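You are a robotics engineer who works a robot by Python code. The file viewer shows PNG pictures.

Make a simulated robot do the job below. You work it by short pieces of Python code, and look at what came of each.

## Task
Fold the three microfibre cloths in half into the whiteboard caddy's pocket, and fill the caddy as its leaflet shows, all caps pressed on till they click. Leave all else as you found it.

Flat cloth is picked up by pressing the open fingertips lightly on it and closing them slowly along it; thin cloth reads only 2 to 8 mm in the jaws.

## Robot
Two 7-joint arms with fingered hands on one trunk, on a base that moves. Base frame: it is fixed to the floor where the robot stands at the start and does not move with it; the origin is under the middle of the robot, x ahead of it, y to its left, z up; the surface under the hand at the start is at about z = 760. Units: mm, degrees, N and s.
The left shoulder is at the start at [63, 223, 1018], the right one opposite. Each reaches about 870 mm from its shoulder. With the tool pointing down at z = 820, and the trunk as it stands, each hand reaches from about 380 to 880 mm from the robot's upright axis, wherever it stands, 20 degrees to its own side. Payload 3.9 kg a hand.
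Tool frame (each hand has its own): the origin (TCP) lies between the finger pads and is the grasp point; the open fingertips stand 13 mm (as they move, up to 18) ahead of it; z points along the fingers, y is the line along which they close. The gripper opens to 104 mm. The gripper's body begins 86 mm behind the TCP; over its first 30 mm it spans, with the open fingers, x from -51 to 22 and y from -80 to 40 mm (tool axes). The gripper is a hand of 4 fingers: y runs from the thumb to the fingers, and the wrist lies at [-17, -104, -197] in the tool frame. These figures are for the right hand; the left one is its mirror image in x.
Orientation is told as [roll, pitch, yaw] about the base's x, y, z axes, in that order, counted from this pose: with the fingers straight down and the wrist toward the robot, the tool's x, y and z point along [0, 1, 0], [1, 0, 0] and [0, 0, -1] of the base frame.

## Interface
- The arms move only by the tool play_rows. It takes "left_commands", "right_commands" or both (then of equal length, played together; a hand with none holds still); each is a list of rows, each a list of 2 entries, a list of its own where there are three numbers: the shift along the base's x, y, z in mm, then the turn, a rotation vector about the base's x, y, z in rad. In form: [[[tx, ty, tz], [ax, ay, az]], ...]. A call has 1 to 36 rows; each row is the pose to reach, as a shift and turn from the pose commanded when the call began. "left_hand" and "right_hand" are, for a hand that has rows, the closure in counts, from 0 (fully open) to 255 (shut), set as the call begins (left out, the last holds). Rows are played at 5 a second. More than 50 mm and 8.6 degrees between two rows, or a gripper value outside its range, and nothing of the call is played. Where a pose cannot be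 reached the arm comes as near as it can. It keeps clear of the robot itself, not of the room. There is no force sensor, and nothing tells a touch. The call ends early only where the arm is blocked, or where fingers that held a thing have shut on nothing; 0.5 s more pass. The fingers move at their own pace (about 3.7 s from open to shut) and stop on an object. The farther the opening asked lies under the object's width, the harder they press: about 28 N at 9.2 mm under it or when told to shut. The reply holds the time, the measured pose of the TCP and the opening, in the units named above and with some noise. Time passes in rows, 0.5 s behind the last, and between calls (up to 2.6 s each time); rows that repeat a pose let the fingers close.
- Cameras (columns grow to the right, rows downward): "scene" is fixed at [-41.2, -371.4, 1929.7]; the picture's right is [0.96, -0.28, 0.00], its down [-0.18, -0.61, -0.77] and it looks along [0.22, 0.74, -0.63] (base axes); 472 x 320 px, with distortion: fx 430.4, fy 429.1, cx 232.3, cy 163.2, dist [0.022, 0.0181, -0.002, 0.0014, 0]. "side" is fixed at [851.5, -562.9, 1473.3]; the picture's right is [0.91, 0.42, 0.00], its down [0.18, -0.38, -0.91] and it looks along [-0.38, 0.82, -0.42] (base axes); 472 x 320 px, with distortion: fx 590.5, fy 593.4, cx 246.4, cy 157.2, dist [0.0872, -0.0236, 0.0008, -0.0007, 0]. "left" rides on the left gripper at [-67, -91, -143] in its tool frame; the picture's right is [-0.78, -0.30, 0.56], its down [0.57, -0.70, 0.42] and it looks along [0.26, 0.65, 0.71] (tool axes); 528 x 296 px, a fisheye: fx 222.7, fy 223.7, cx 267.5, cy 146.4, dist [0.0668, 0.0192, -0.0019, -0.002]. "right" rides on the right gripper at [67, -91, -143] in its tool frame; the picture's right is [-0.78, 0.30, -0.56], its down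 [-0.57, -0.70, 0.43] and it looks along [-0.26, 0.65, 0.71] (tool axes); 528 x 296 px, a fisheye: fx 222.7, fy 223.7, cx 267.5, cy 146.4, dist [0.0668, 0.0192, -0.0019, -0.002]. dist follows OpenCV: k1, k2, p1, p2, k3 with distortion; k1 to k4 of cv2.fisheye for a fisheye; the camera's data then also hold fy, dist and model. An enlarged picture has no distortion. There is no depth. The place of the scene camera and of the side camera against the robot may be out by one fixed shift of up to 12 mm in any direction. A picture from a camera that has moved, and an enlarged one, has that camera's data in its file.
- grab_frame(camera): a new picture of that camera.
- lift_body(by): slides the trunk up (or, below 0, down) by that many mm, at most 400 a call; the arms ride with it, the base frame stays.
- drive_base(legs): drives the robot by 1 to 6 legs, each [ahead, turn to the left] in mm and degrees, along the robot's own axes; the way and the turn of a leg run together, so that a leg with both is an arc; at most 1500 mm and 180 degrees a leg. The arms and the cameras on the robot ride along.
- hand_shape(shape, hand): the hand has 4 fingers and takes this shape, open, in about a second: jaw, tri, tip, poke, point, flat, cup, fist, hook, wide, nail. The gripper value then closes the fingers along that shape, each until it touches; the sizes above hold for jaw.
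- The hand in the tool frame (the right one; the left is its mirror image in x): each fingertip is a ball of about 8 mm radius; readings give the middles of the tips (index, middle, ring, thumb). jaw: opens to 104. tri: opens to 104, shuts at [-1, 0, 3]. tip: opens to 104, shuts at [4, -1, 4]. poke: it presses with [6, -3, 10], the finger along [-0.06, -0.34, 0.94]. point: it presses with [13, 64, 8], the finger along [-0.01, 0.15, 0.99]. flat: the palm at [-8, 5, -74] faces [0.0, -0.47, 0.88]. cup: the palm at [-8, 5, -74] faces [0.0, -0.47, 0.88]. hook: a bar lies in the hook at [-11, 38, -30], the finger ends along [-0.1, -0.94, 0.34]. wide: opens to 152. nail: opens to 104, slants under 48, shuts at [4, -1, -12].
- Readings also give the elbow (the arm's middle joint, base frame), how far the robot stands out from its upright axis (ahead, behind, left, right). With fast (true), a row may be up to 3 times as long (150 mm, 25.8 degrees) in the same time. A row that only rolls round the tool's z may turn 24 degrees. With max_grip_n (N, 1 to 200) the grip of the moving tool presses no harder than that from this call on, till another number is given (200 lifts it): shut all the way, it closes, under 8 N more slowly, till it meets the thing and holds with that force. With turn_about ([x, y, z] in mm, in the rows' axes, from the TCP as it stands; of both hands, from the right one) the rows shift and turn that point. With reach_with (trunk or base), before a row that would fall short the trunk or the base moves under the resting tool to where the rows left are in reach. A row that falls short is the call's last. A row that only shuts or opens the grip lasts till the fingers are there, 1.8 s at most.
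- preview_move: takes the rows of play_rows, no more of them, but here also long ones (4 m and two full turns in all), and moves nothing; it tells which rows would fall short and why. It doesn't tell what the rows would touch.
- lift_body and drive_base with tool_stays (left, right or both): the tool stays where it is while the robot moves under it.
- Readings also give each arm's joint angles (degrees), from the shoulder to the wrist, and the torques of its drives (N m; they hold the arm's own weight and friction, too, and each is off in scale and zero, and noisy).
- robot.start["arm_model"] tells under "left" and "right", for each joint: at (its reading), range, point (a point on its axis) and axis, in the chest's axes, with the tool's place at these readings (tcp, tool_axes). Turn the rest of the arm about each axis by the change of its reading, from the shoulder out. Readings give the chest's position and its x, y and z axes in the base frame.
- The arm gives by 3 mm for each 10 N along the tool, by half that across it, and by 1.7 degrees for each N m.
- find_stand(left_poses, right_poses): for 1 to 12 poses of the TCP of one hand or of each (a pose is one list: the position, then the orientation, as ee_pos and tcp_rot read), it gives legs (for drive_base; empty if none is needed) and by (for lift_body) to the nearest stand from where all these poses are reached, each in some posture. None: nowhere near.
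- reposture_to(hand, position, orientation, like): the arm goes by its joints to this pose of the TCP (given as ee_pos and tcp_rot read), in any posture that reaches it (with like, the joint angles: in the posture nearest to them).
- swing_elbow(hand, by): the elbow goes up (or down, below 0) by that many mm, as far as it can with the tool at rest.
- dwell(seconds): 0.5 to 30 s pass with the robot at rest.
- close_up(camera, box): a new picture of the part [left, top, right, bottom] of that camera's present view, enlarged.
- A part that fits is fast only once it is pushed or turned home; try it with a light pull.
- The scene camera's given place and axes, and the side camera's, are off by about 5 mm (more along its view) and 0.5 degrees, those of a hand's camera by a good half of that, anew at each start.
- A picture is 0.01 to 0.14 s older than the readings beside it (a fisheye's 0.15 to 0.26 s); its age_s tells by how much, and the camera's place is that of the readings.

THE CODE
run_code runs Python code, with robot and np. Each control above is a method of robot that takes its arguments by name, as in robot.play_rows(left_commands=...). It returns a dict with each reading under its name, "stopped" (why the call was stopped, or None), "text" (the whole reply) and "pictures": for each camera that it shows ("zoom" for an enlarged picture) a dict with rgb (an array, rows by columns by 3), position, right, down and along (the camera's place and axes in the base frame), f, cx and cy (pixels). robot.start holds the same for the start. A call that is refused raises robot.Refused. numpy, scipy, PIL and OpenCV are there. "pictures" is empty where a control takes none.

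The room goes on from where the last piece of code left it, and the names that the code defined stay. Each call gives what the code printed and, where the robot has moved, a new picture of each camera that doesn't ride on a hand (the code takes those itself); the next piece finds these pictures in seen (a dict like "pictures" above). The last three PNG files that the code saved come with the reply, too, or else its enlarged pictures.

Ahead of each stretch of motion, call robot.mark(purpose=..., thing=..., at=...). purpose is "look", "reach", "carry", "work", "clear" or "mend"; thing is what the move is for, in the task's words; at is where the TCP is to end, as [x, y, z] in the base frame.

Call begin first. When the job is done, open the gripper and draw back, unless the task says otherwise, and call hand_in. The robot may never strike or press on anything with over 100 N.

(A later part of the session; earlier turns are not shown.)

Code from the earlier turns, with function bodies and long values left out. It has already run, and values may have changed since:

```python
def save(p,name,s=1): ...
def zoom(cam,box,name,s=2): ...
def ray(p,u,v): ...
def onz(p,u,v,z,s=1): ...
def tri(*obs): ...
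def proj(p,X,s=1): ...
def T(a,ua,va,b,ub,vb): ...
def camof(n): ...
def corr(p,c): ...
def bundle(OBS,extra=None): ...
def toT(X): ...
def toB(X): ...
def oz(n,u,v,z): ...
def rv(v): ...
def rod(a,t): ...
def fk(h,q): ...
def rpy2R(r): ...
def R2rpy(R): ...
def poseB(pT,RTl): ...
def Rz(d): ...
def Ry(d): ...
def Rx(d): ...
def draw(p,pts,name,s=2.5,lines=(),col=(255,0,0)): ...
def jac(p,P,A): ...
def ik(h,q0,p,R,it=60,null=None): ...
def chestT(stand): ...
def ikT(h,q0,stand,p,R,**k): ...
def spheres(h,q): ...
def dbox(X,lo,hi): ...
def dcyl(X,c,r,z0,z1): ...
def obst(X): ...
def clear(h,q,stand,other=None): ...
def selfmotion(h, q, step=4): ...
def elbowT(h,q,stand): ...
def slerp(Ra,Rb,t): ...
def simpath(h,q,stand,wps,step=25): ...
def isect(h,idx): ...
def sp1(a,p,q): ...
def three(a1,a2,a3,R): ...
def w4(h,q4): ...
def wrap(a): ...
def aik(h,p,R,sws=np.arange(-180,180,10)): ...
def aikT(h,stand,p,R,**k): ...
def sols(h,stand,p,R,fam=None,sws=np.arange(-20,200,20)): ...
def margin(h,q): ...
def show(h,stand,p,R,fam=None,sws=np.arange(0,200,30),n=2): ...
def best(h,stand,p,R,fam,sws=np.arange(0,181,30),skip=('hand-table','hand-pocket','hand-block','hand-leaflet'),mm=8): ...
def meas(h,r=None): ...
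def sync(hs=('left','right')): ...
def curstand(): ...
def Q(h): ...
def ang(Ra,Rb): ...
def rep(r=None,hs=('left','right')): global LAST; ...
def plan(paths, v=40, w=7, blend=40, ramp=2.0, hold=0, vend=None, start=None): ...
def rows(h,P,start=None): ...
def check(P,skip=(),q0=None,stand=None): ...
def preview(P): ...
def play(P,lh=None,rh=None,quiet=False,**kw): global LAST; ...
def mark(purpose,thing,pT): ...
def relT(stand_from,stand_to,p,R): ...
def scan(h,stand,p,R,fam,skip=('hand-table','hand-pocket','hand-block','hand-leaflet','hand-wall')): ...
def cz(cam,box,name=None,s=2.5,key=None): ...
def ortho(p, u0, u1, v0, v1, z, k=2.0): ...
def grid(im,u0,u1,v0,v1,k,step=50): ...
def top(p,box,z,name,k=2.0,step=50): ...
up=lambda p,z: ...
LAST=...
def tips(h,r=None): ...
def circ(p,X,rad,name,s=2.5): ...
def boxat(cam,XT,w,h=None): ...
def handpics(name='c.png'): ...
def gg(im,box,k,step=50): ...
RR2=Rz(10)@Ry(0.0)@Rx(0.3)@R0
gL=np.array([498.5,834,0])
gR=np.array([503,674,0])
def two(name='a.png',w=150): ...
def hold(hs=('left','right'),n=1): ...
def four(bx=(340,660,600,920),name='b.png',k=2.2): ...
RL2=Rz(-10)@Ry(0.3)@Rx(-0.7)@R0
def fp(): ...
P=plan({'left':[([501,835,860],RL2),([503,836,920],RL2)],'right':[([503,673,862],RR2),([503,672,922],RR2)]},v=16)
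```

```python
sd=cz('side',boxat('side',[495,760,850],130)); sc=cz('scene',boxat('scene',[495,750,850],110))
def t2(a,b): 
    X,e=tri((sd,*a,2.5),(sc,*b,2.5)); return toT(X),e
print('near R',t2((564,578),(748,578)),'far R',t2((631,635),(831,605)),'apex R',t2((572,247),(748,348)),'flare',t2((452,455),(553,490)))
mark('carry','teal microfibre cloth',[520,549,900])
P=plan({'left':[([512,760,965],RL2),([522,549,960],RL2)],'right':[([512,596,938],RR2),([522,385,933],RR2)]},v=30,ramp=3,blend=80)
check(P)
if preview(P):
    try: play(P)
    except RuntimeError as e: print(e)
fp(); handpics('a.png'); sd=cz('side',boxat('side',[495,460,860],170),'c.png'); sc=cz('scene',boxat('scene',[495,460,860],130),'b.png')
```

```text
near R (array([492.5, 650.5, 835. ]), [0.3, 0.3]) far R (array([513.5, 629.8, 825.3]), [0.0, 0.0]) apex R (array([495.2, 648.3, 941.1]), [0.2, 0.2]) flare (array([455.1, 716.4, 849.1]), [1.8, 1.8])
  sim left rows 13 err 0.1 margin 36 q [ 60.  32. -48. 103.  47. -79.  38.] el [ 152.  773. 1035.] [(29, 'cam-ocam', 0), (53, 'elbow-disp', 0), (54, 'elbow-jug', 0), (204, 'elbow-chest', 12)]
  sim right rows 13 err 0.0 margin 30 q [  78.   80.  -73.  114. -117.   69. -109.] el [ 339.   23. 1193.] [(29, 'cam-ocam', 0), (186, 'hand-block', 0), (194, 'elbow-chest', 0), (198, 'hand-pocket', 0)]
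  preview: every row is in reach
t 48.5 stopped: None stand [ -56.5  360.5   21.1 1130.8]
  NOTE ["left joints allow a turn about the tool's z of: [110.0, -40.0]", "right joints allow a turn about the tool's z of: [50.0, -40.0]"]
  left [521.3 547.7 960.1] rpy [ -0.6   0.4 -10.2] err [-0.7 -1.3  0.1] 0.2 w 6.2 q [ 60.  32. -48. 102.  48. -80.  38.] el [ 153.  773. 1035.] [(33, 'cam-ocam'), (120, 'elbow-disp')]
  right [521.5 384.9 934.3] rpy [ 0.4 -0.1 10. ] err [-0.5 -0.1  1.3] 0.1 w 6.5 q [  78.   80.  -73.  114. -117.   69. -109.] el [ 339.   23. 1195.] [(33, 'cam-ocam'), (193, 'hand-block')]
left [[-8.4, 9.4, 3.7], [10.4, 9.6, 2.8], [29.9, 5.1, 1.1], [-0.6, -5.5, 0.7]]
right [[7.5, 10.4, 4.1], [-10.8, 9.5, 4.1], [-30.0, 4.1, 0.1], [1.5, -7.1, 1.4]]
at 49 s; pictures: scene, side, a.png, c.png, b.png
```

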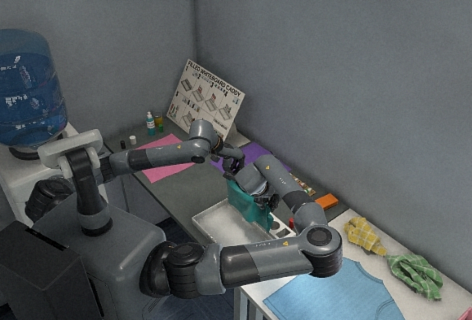

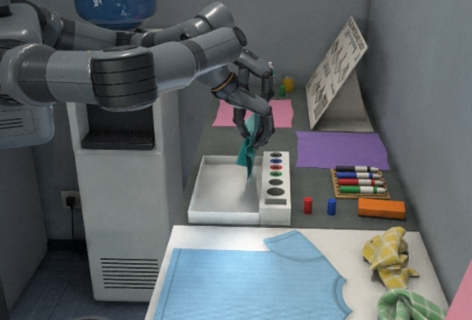

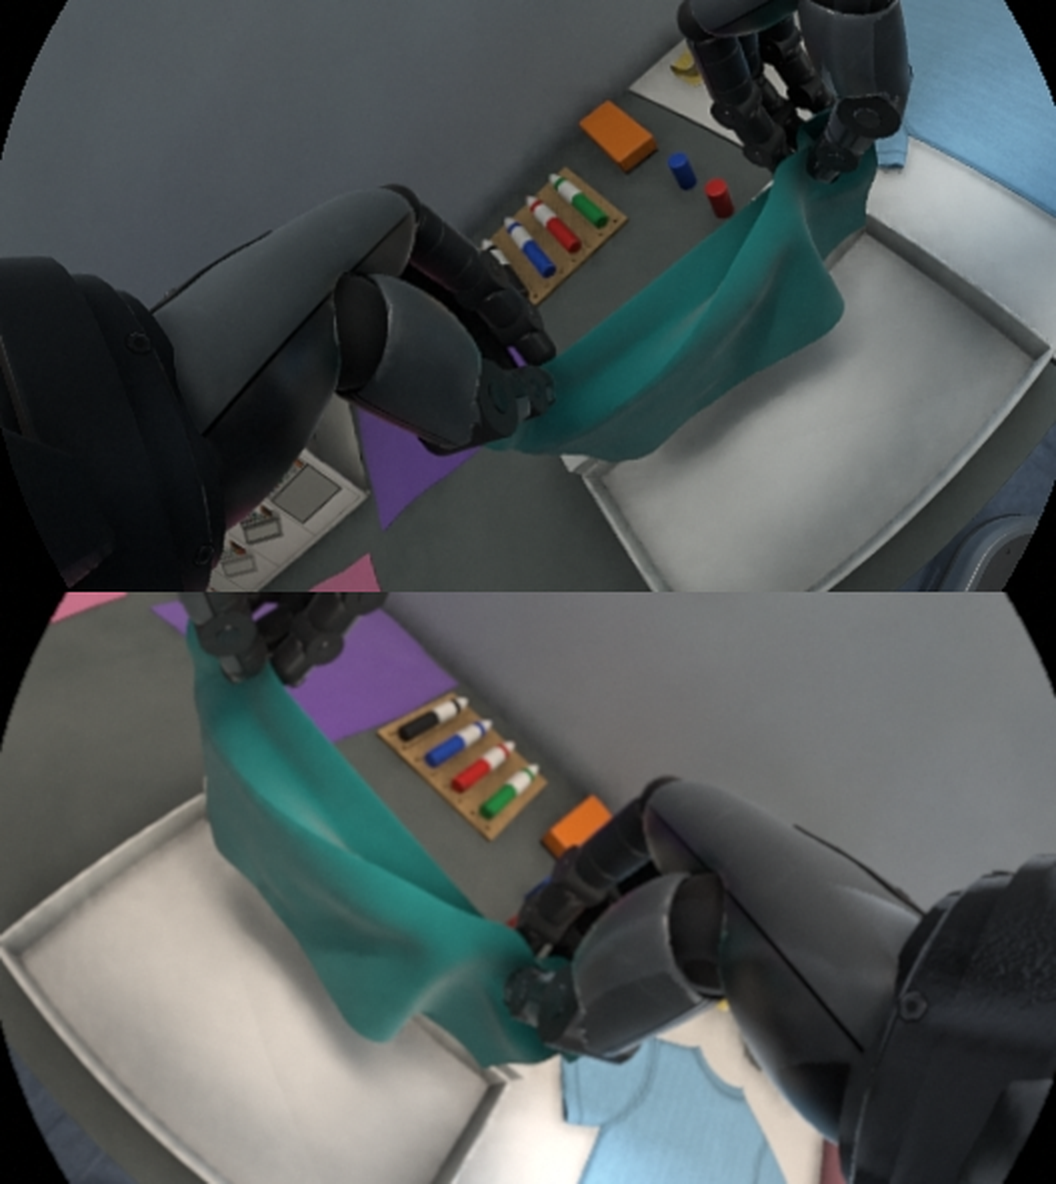

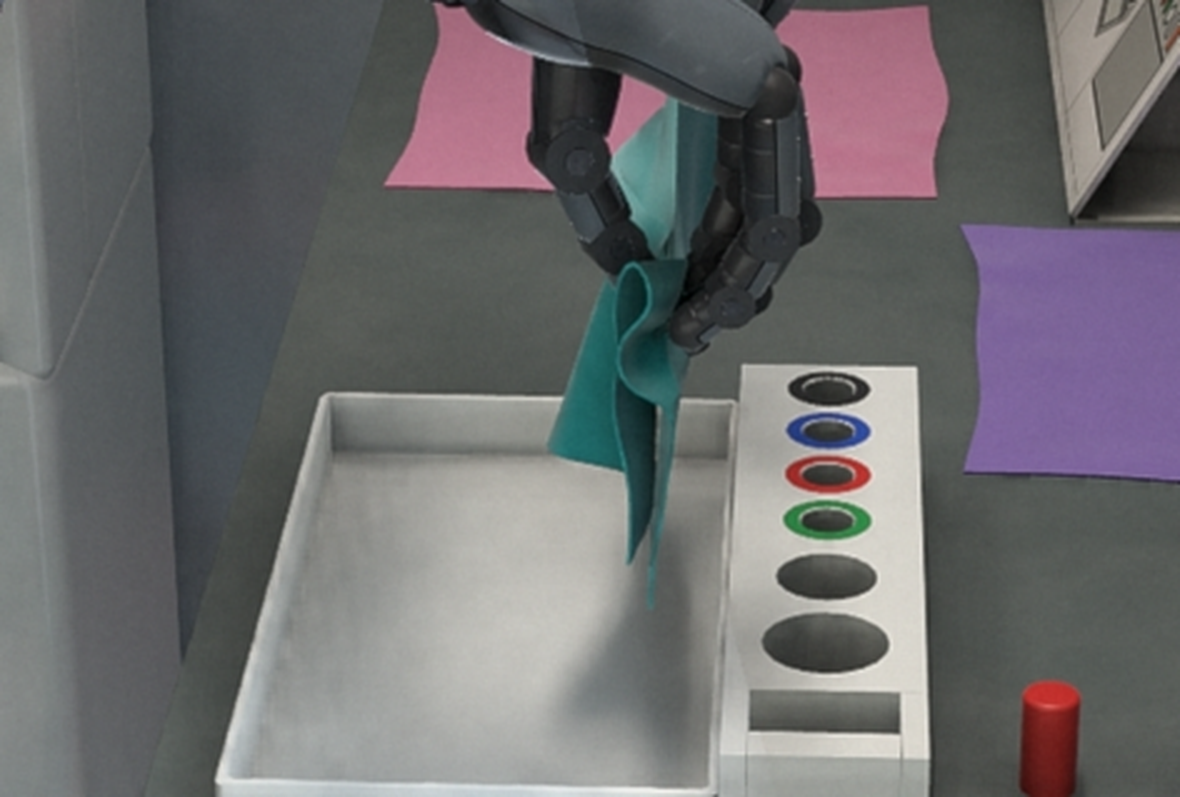

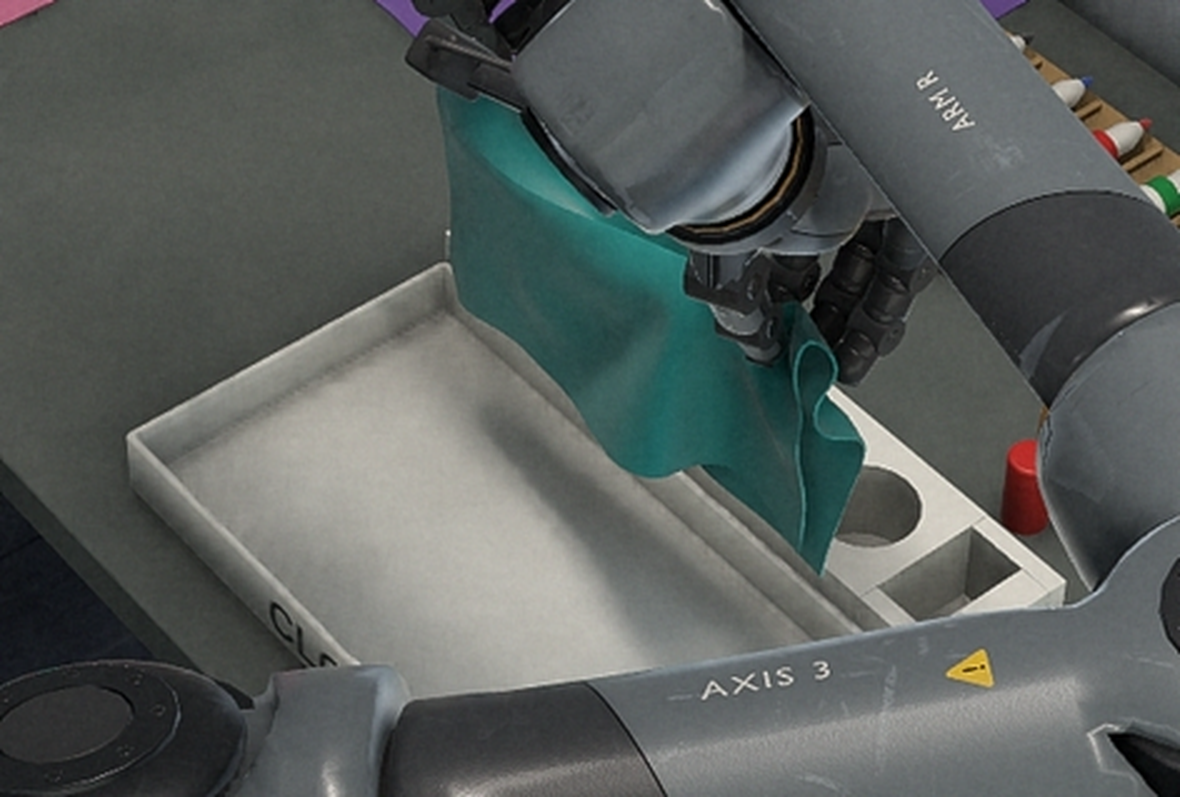

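```python
def onu(p,x,y,u,s=2.5):
    o,d=ray(p,(x+.5)/s-.5,(y+.5)/s-.5); o=toT(o); d=toT(d); return o+d*(u-o[0])/d[0]
print('near R',t2((629,565),(806,562)),'far R',t2((651,610),(821,577)),'apex R',t2((636,263),(815,343)),'flare',t2((548,450),(640,473)))
print([onu(sc,463,312,u) for u in(505,515,525)])
rr=cz('right',boxat('right',[515,560,860],150,150),'a.png',2); ll=cz('left',boxat('left',[515,480,860],220,220),'b.png',2)
cz('scene',boxat('scene',[515,580,860],60),'c.png');
```

```text
near R (array([512.9, 356. , 848.1]), [1.2, 1.2]) far R (array([521. , 355.8, 832.6]), [0.0, 0.0]) apex R (array([515.8, 363. , 953.9]), [0.4, 0.4]) flare (array([483.5, 417.8, 861. ]), [0.6, 0.6])
[array([505. , 552.4, 828.9]), array([515. , 565.2, 812.9]), array([525. , 578.1, 796.9])]
at 49 s; pictures: a.png, b.png, c.png
```

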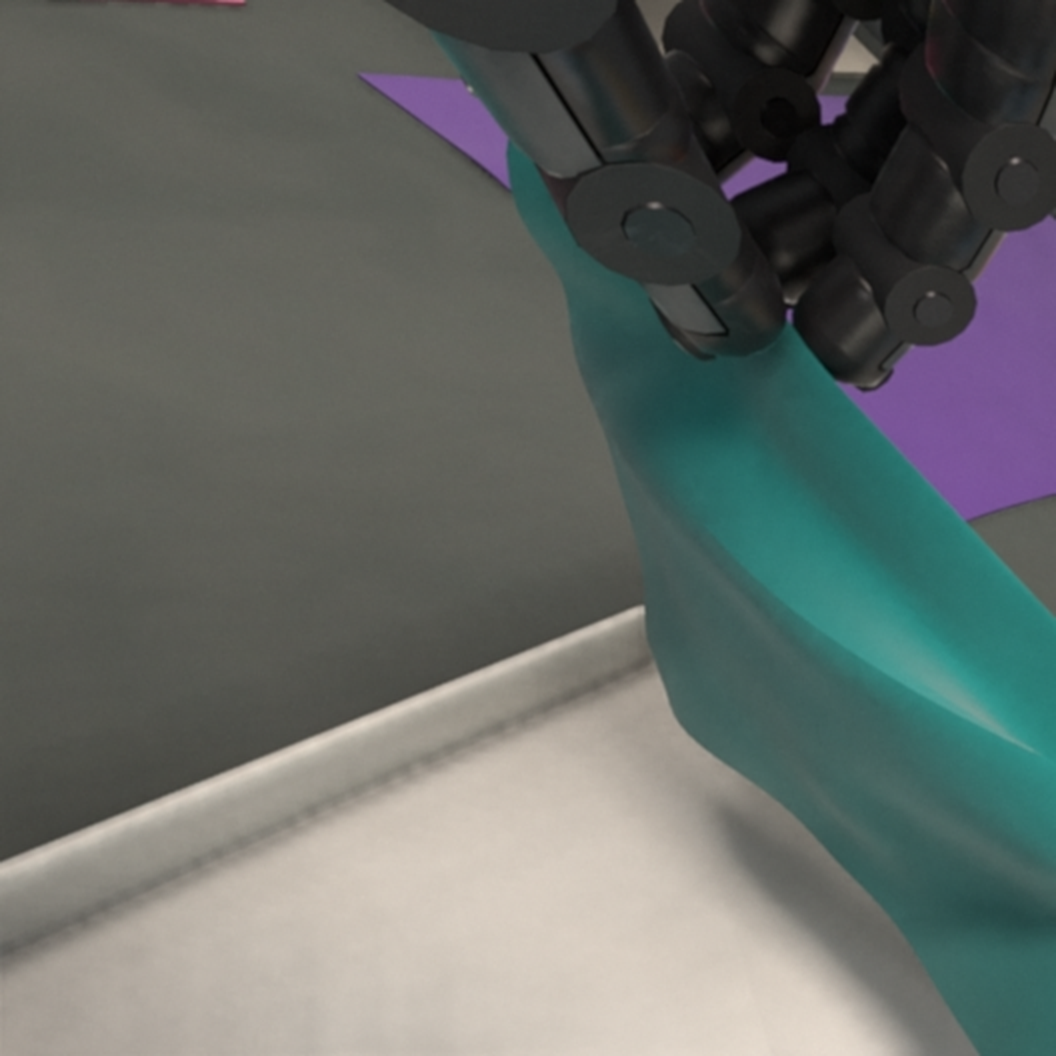

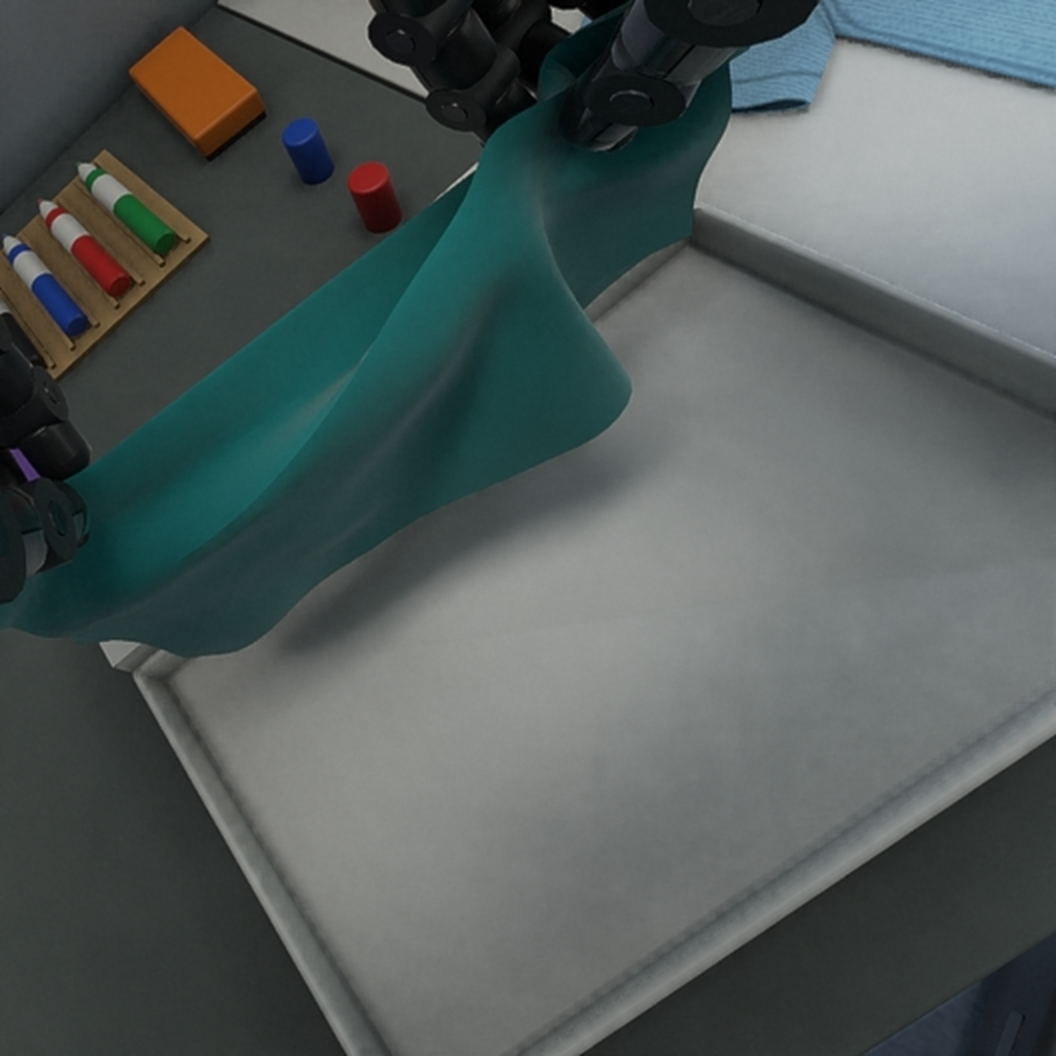

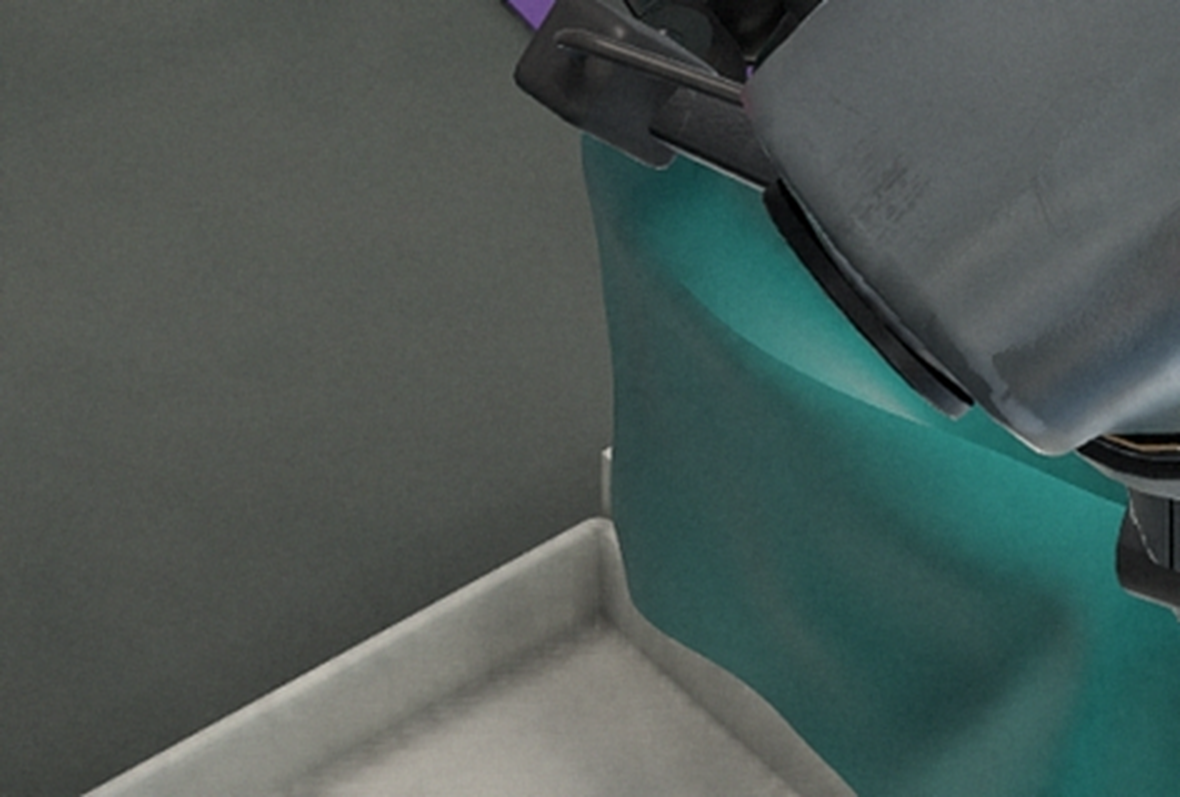

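```python
P=plan({'left':[([533,543,925],RL2)],'right':[([533,385,873],RR2)]},v=14)
try: play(P)
except RuntimeError as e: print(e)
fp(); handpics('a.png'); sd=cz('side',boxat('side',[495,460,830],150),'c.png'); sc=cz('scene',boxat('scene',[495,460,820],110),'b.png')
```

```text
t 50.4 stopped: None stand [ -56.5  360.9   21.1 1131. ]
  NOTE ["left joints allow a turn about the tool's z of: [100.0, -90.0]", "right joints allow a turn about the tool's z of: [50.0, -40.0]"]
  left [532.5 542.1 925.3] rpy [ -0.6   0.4 -10.3] err [-0.5 -0.9  0.3] 0.3 w 5.7 q [ 58.  31. -52.  99.  45. -75.  38.] el [ 153.  765. 1026.] [(42, 'cam-ocam'), (125, 'elbow-disp')]
  right [532.2 385.7 874.3] rpy [ 0.4 -0.1 10. ] err [-0.8  0.7  1.3] 0.1 w 6.5 q [  73.   76.  -76.  111. -124.   64. -106.] el [ 349.   31. 1170.] [(42, 'cam-ocam'), (131, 'hand-block')]
left [[-8.4, 9.4, 3.7], [10.4, 9.6, 2.8], [29.9, 5.1, 1.1], [-0.6, -5.5, 0.7]]
right [[7.5, 10.4, 4.1], [-10.8, 9.5, 4.1], [-30.0, 4.1, 0.1], [1.5, -7.1, 1.4]]
at 51 s; pictures: scene, side, a.png, c.png, b.png
```

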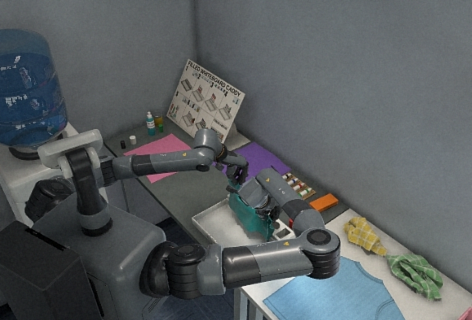

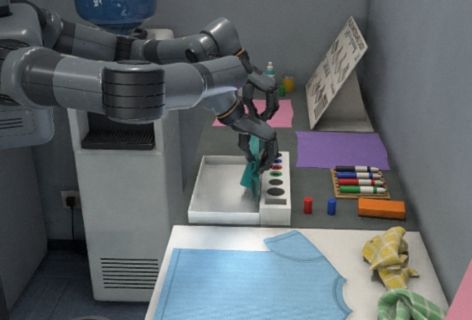

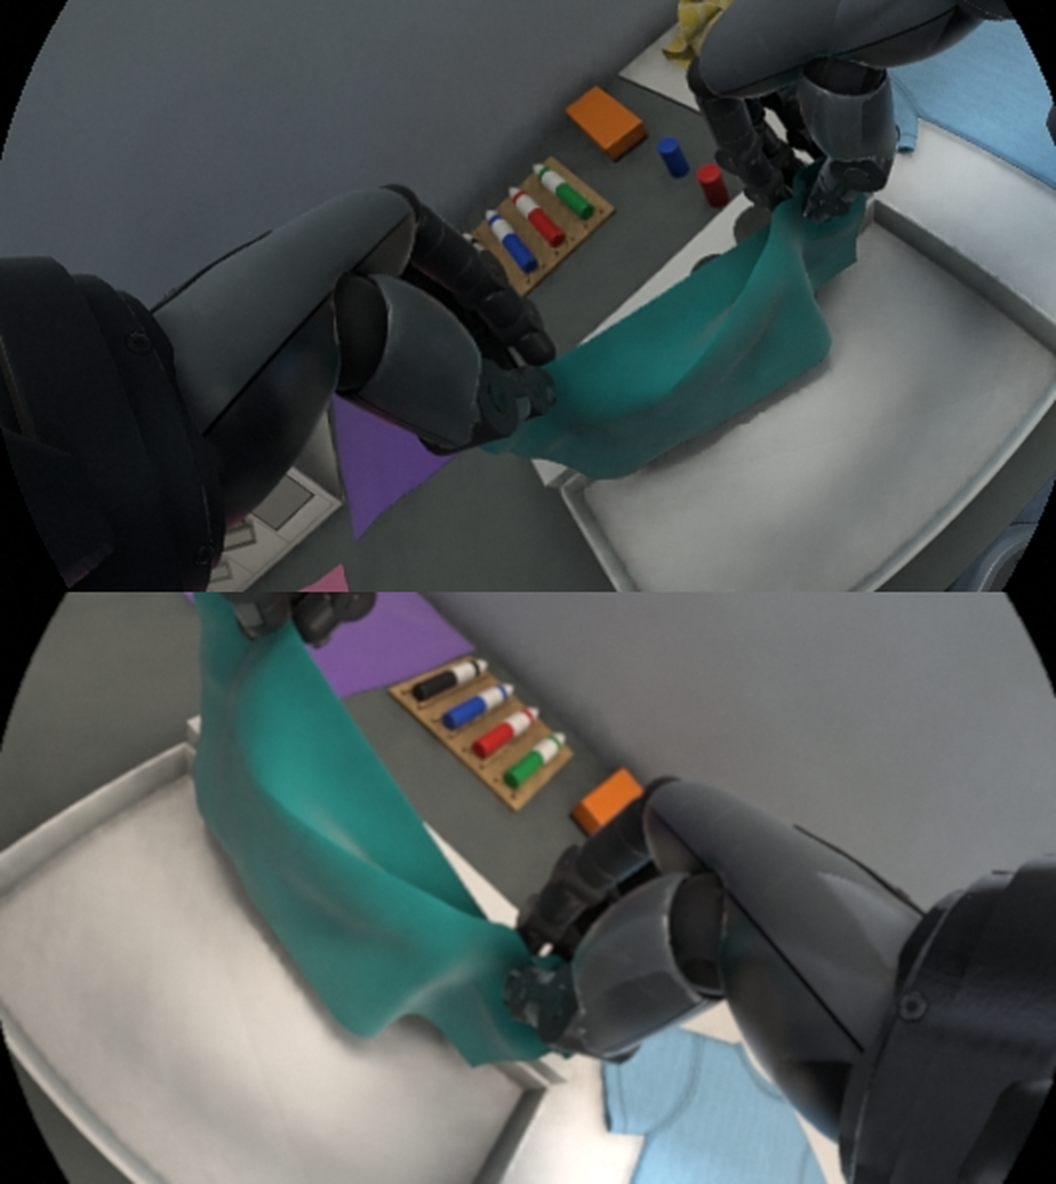

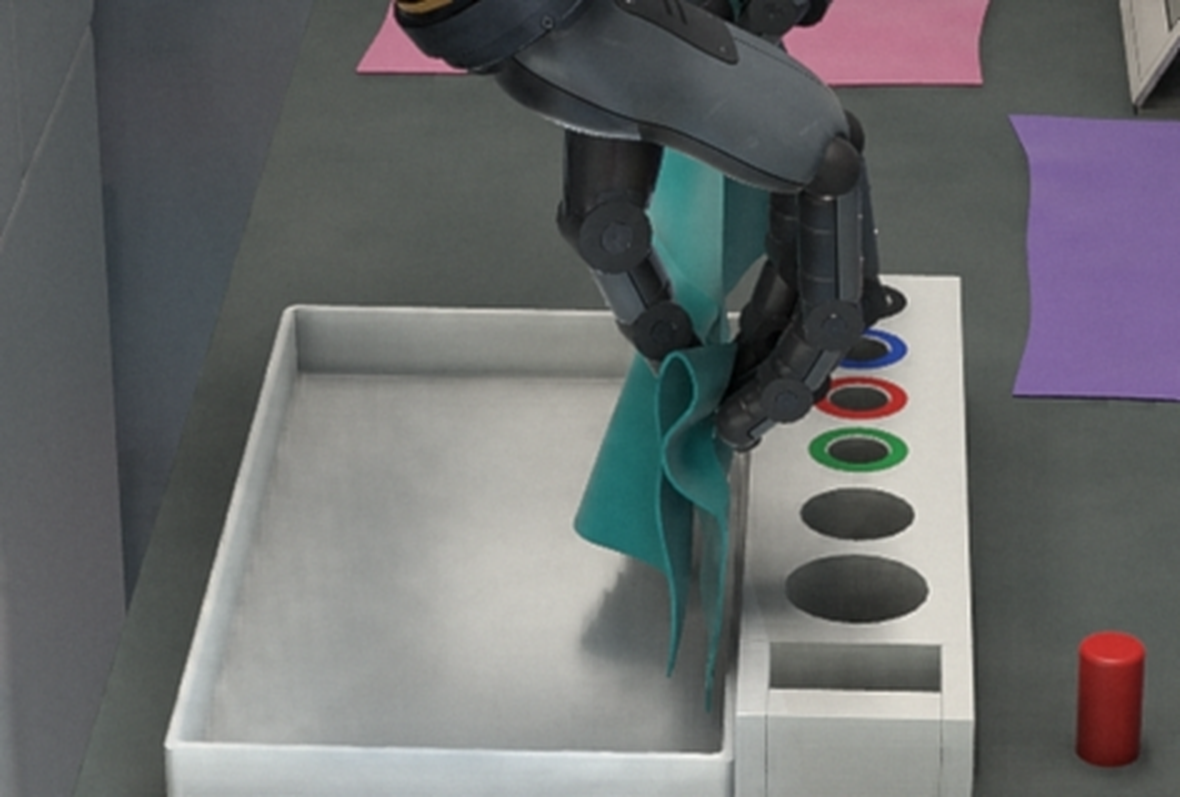

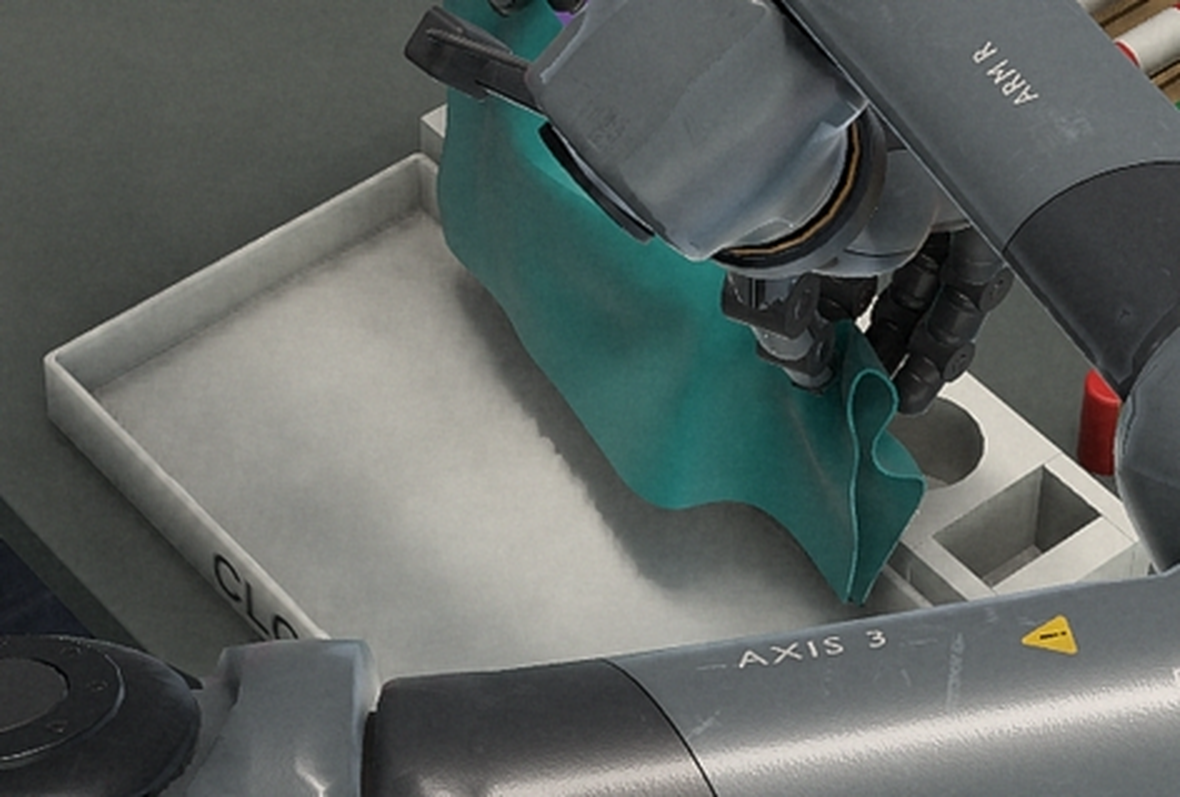

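```python
mark('carry','teal microfibre cloth',[412,549,785])
P=plan({'left':[([556,543,918],RL2),([551,543,892],RL2),([512,544,882],RL2)],'right':[([554,385,866],RR2),([550,385,840],RR2),([514,385,833],RR2)]},v=10,blend=10)
try: play(P)
except RuntimeError as e: print(e)
fp(); handpics('a.png'); sd=cz('side',boxat('side',[485,460,810],130),'c.png'); sc=cz('scene',boxat('scene',[485,460,800],100),'b.png')
```

```text
t 53.6 stopped: None stand [ -56.4  360.8   21.1 1131. ]
  NOTE ["left joints allow a turn about the tool's z of: [110.0, -60.0]", "right joints allow a turn about the tool's z of: [50.0, -40.0]"]
  left [512.  542.6 881.7] rpy [ -0.6   0.3 -10.3] err [-0.  -1.4 -0.3] 0.3 w 4.3 q [ 52.  32. -54. 103.  40. -72.  40.] el [ 131.  772. 1001.] [(41, 'cam-ocam'), (115, 'elbow-disp')]
  right [513.9 385.2 834.4] rpy [ 0.4 -0.1  9.9] err [-0.1  0.2  1.4] 0.2 w 6.5 q [  69.   74.  -78.  113. -130.   64. -101.] el [ 352.   35. 1154.] [(41, 'cam-ocam'), (94, 'hand-block')]
left [[-8.4, 9.4, 3.7], [10.9, 9.2, 2.9], [30.7, 4.0, 0.2], [-0.8, -5.8, 1.0]]
right [[7.5, 10.4, 4.1], [-10.8, 9.5, 4.1], [-30.0, 4.1, 0.1], [1.5, -7.1, 1.4]]
at 54 s; pictures: scene, side, a.png, c.png, b.png
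```

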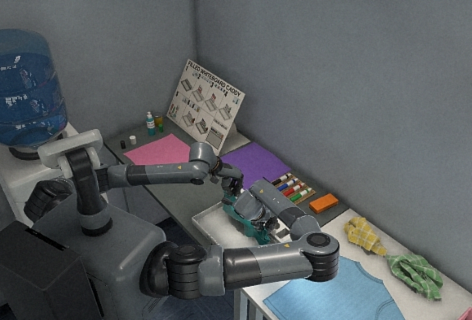

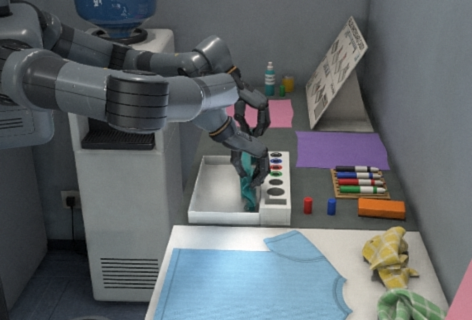

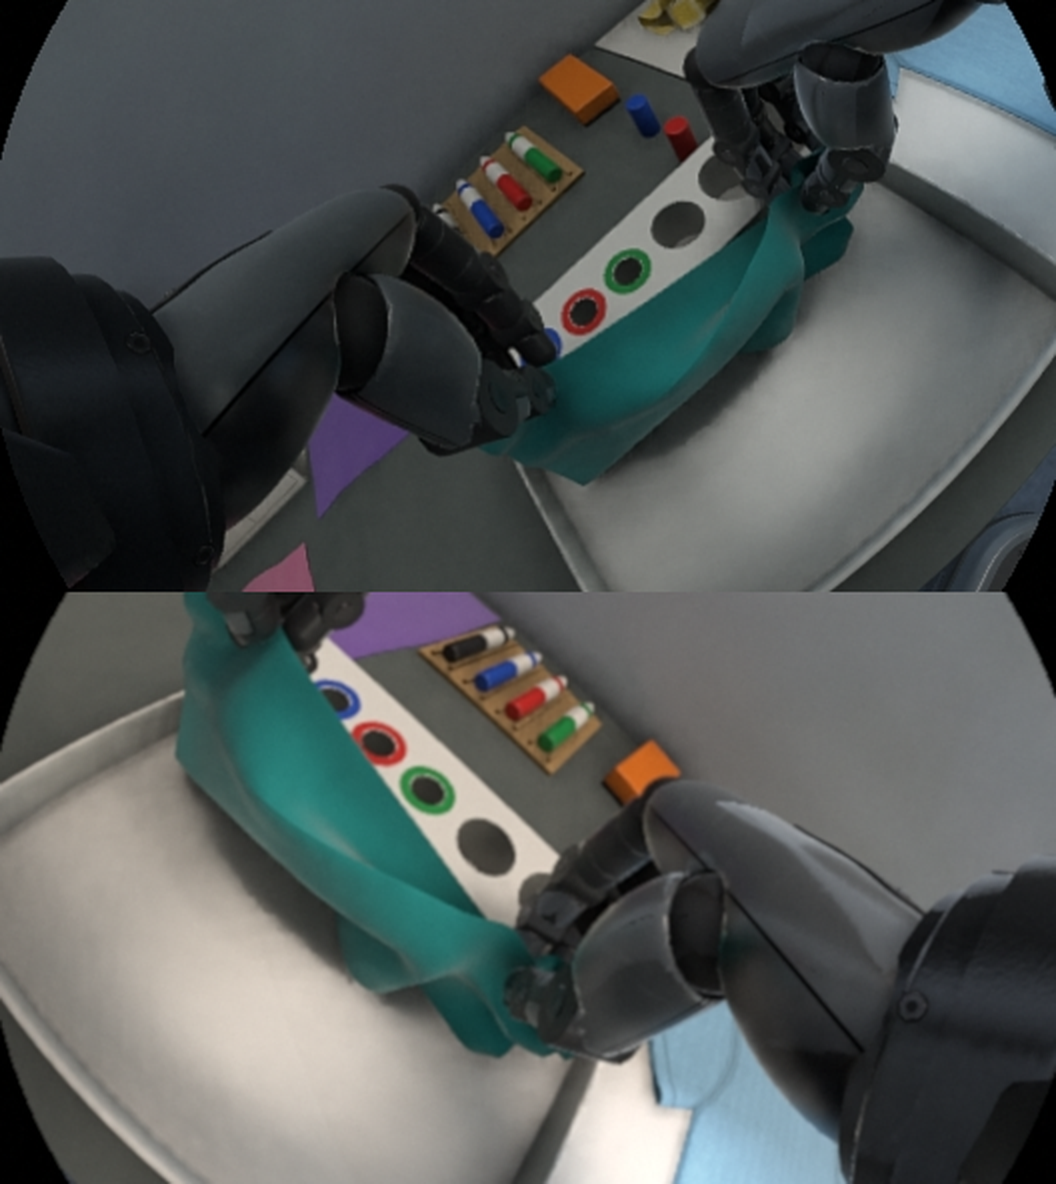

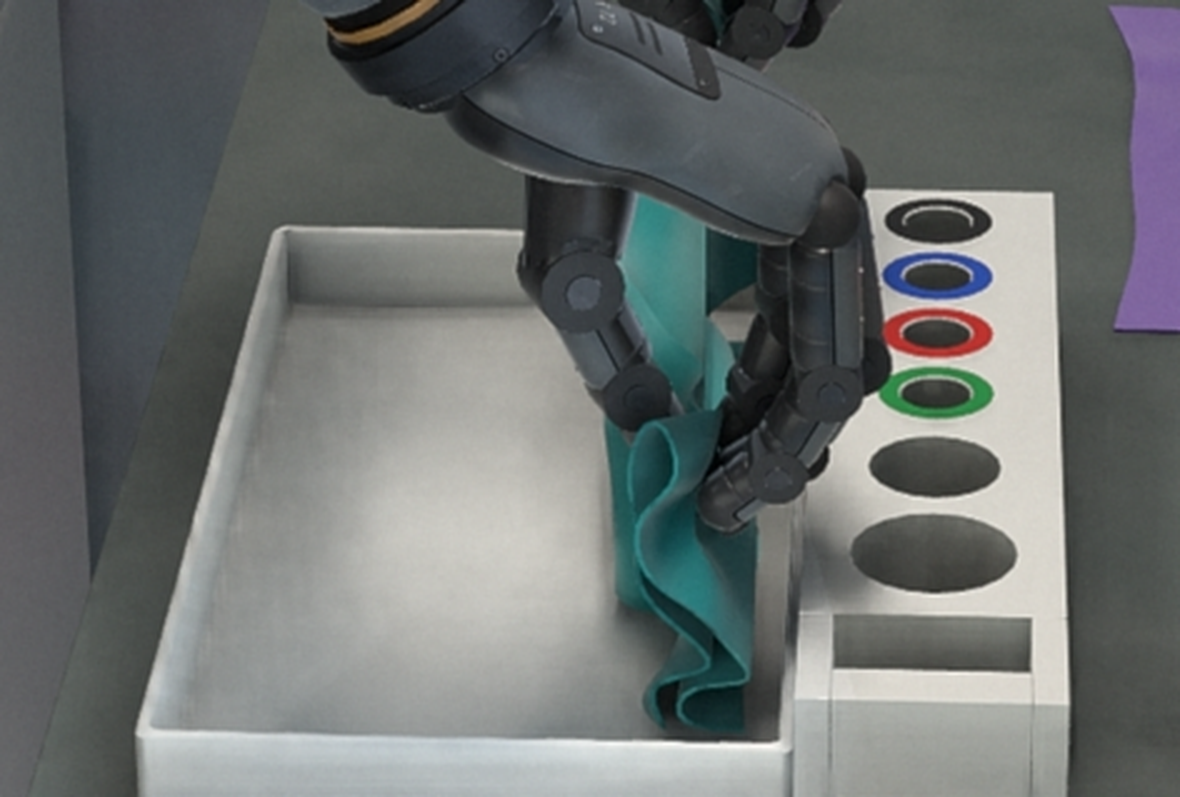

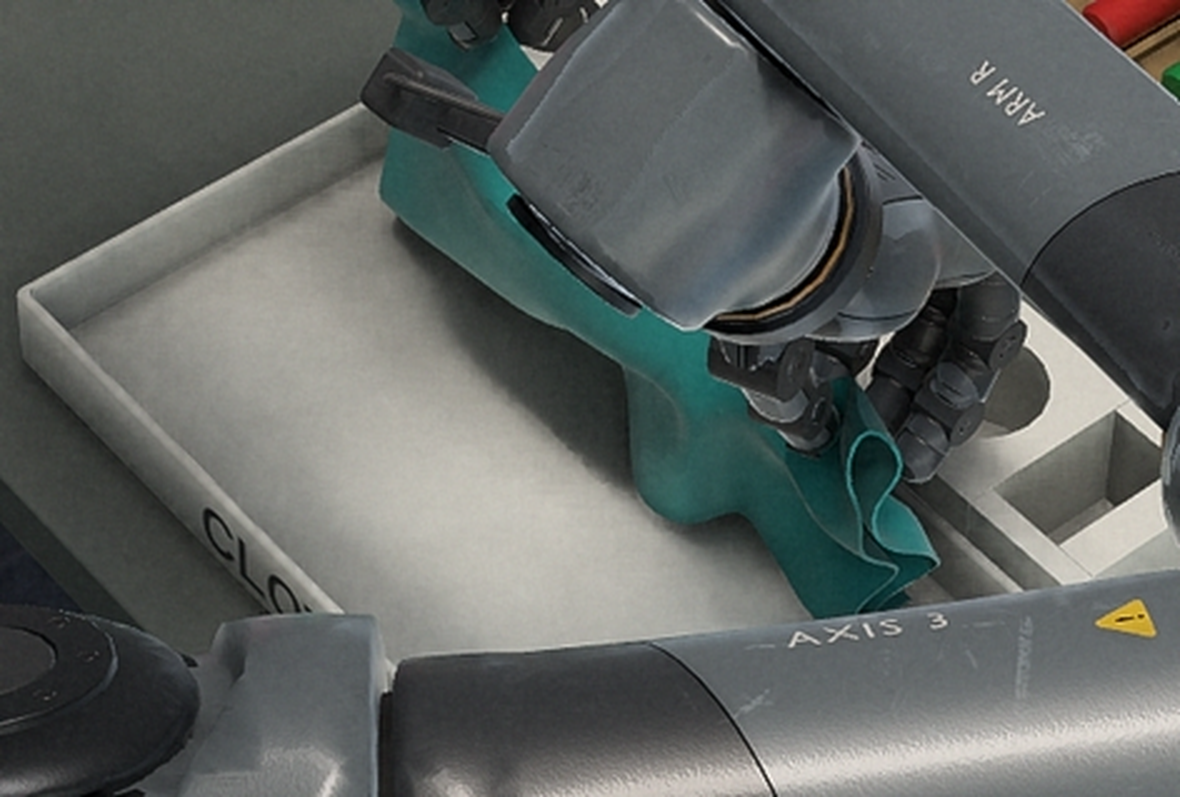

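```python
P=plan({'left':[([468,546,848],RL2),([430,548,808],RL2),([412,549,788],RL2)],'right':[([476,385,816],RR2),([446,385,794],RR2),([430,385,782],RR2)]},v=12,blend=25)
check(P)
if preview(P):
    try: play(P)
    except RuntimeError as e: print(e)
fp(); handpics('a.png'); sd=cz('side',boxat('side',[465,460,790],130),'c.png'); sc=cz('scene',boxat('scene',[465,460,780],110),'b.png')
```

```text
sim left rows 13 err 0.1 margin 26 q [ 34.  41. -59. 118.  25. -67.  46.] el [ 39. 801. 953.] [(31, 'cam-ocam', 8), (61, 'hand-pocket', 12), (86, 'elbow-disp', 12), (90, 'hand-table', 12)]
  sim right rows 13 err 0.0 margin 19 q [  64.   70.  -81.  125. -143.   70.  -86.] el [ 354.   39. 1125.] [(31, 'cam-ocam', 8), (55, 'hand-pocket', 12), (84, 'hand-table', 12), (91, 'hand-block', 1)]
  preview: every row is in reach
t 56.4 stopped: None stand [ -56.9  360.9   21.1 1130.4]
  NOTE ["left joints allow a turn about the tool's z of: [220.0, -40.0]", "right joints allow a turn about the tool's z of: [300.0, -50.0]"]
  left [412.6 548.2 789.8] rpy [ -0.7   0.1 -10.4] err [ 0.6 -0.8  1.8] 0.4 w 4.3 q [ 34.  41. -60. 118.  25. -67.  46.] el [ 41. 802. 954.] [(31, 'cam-ocam'), (63, 'hand-pocket')]
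  right [429.5 385.5 783.4] rpy [ 0.3 -0.2 10. ] err [-0.5  0.5  1.4] 0.2 w 6.5 q [  63.   70.  -81.  125. -143.   71.  -86.] el [ 353.   38. 1125.] [(31, 'cam-ocam'), (56, 'hand-pocket')]
left [[-8.4, 9.4, 3.7], [10.9, 9.2, 2.9], [30.7, 4.0, 0.2], [-0.8, -5.8, 1.0]]
right [[7.5, 10.4, 4.1], [-10.8, 9.5, 4.1], [-30.0, 4.1, 0.1], [1.5, -7.1, 1.4]]
at 56 s; pictures: scene, side, a.png, c.png, b.png
```

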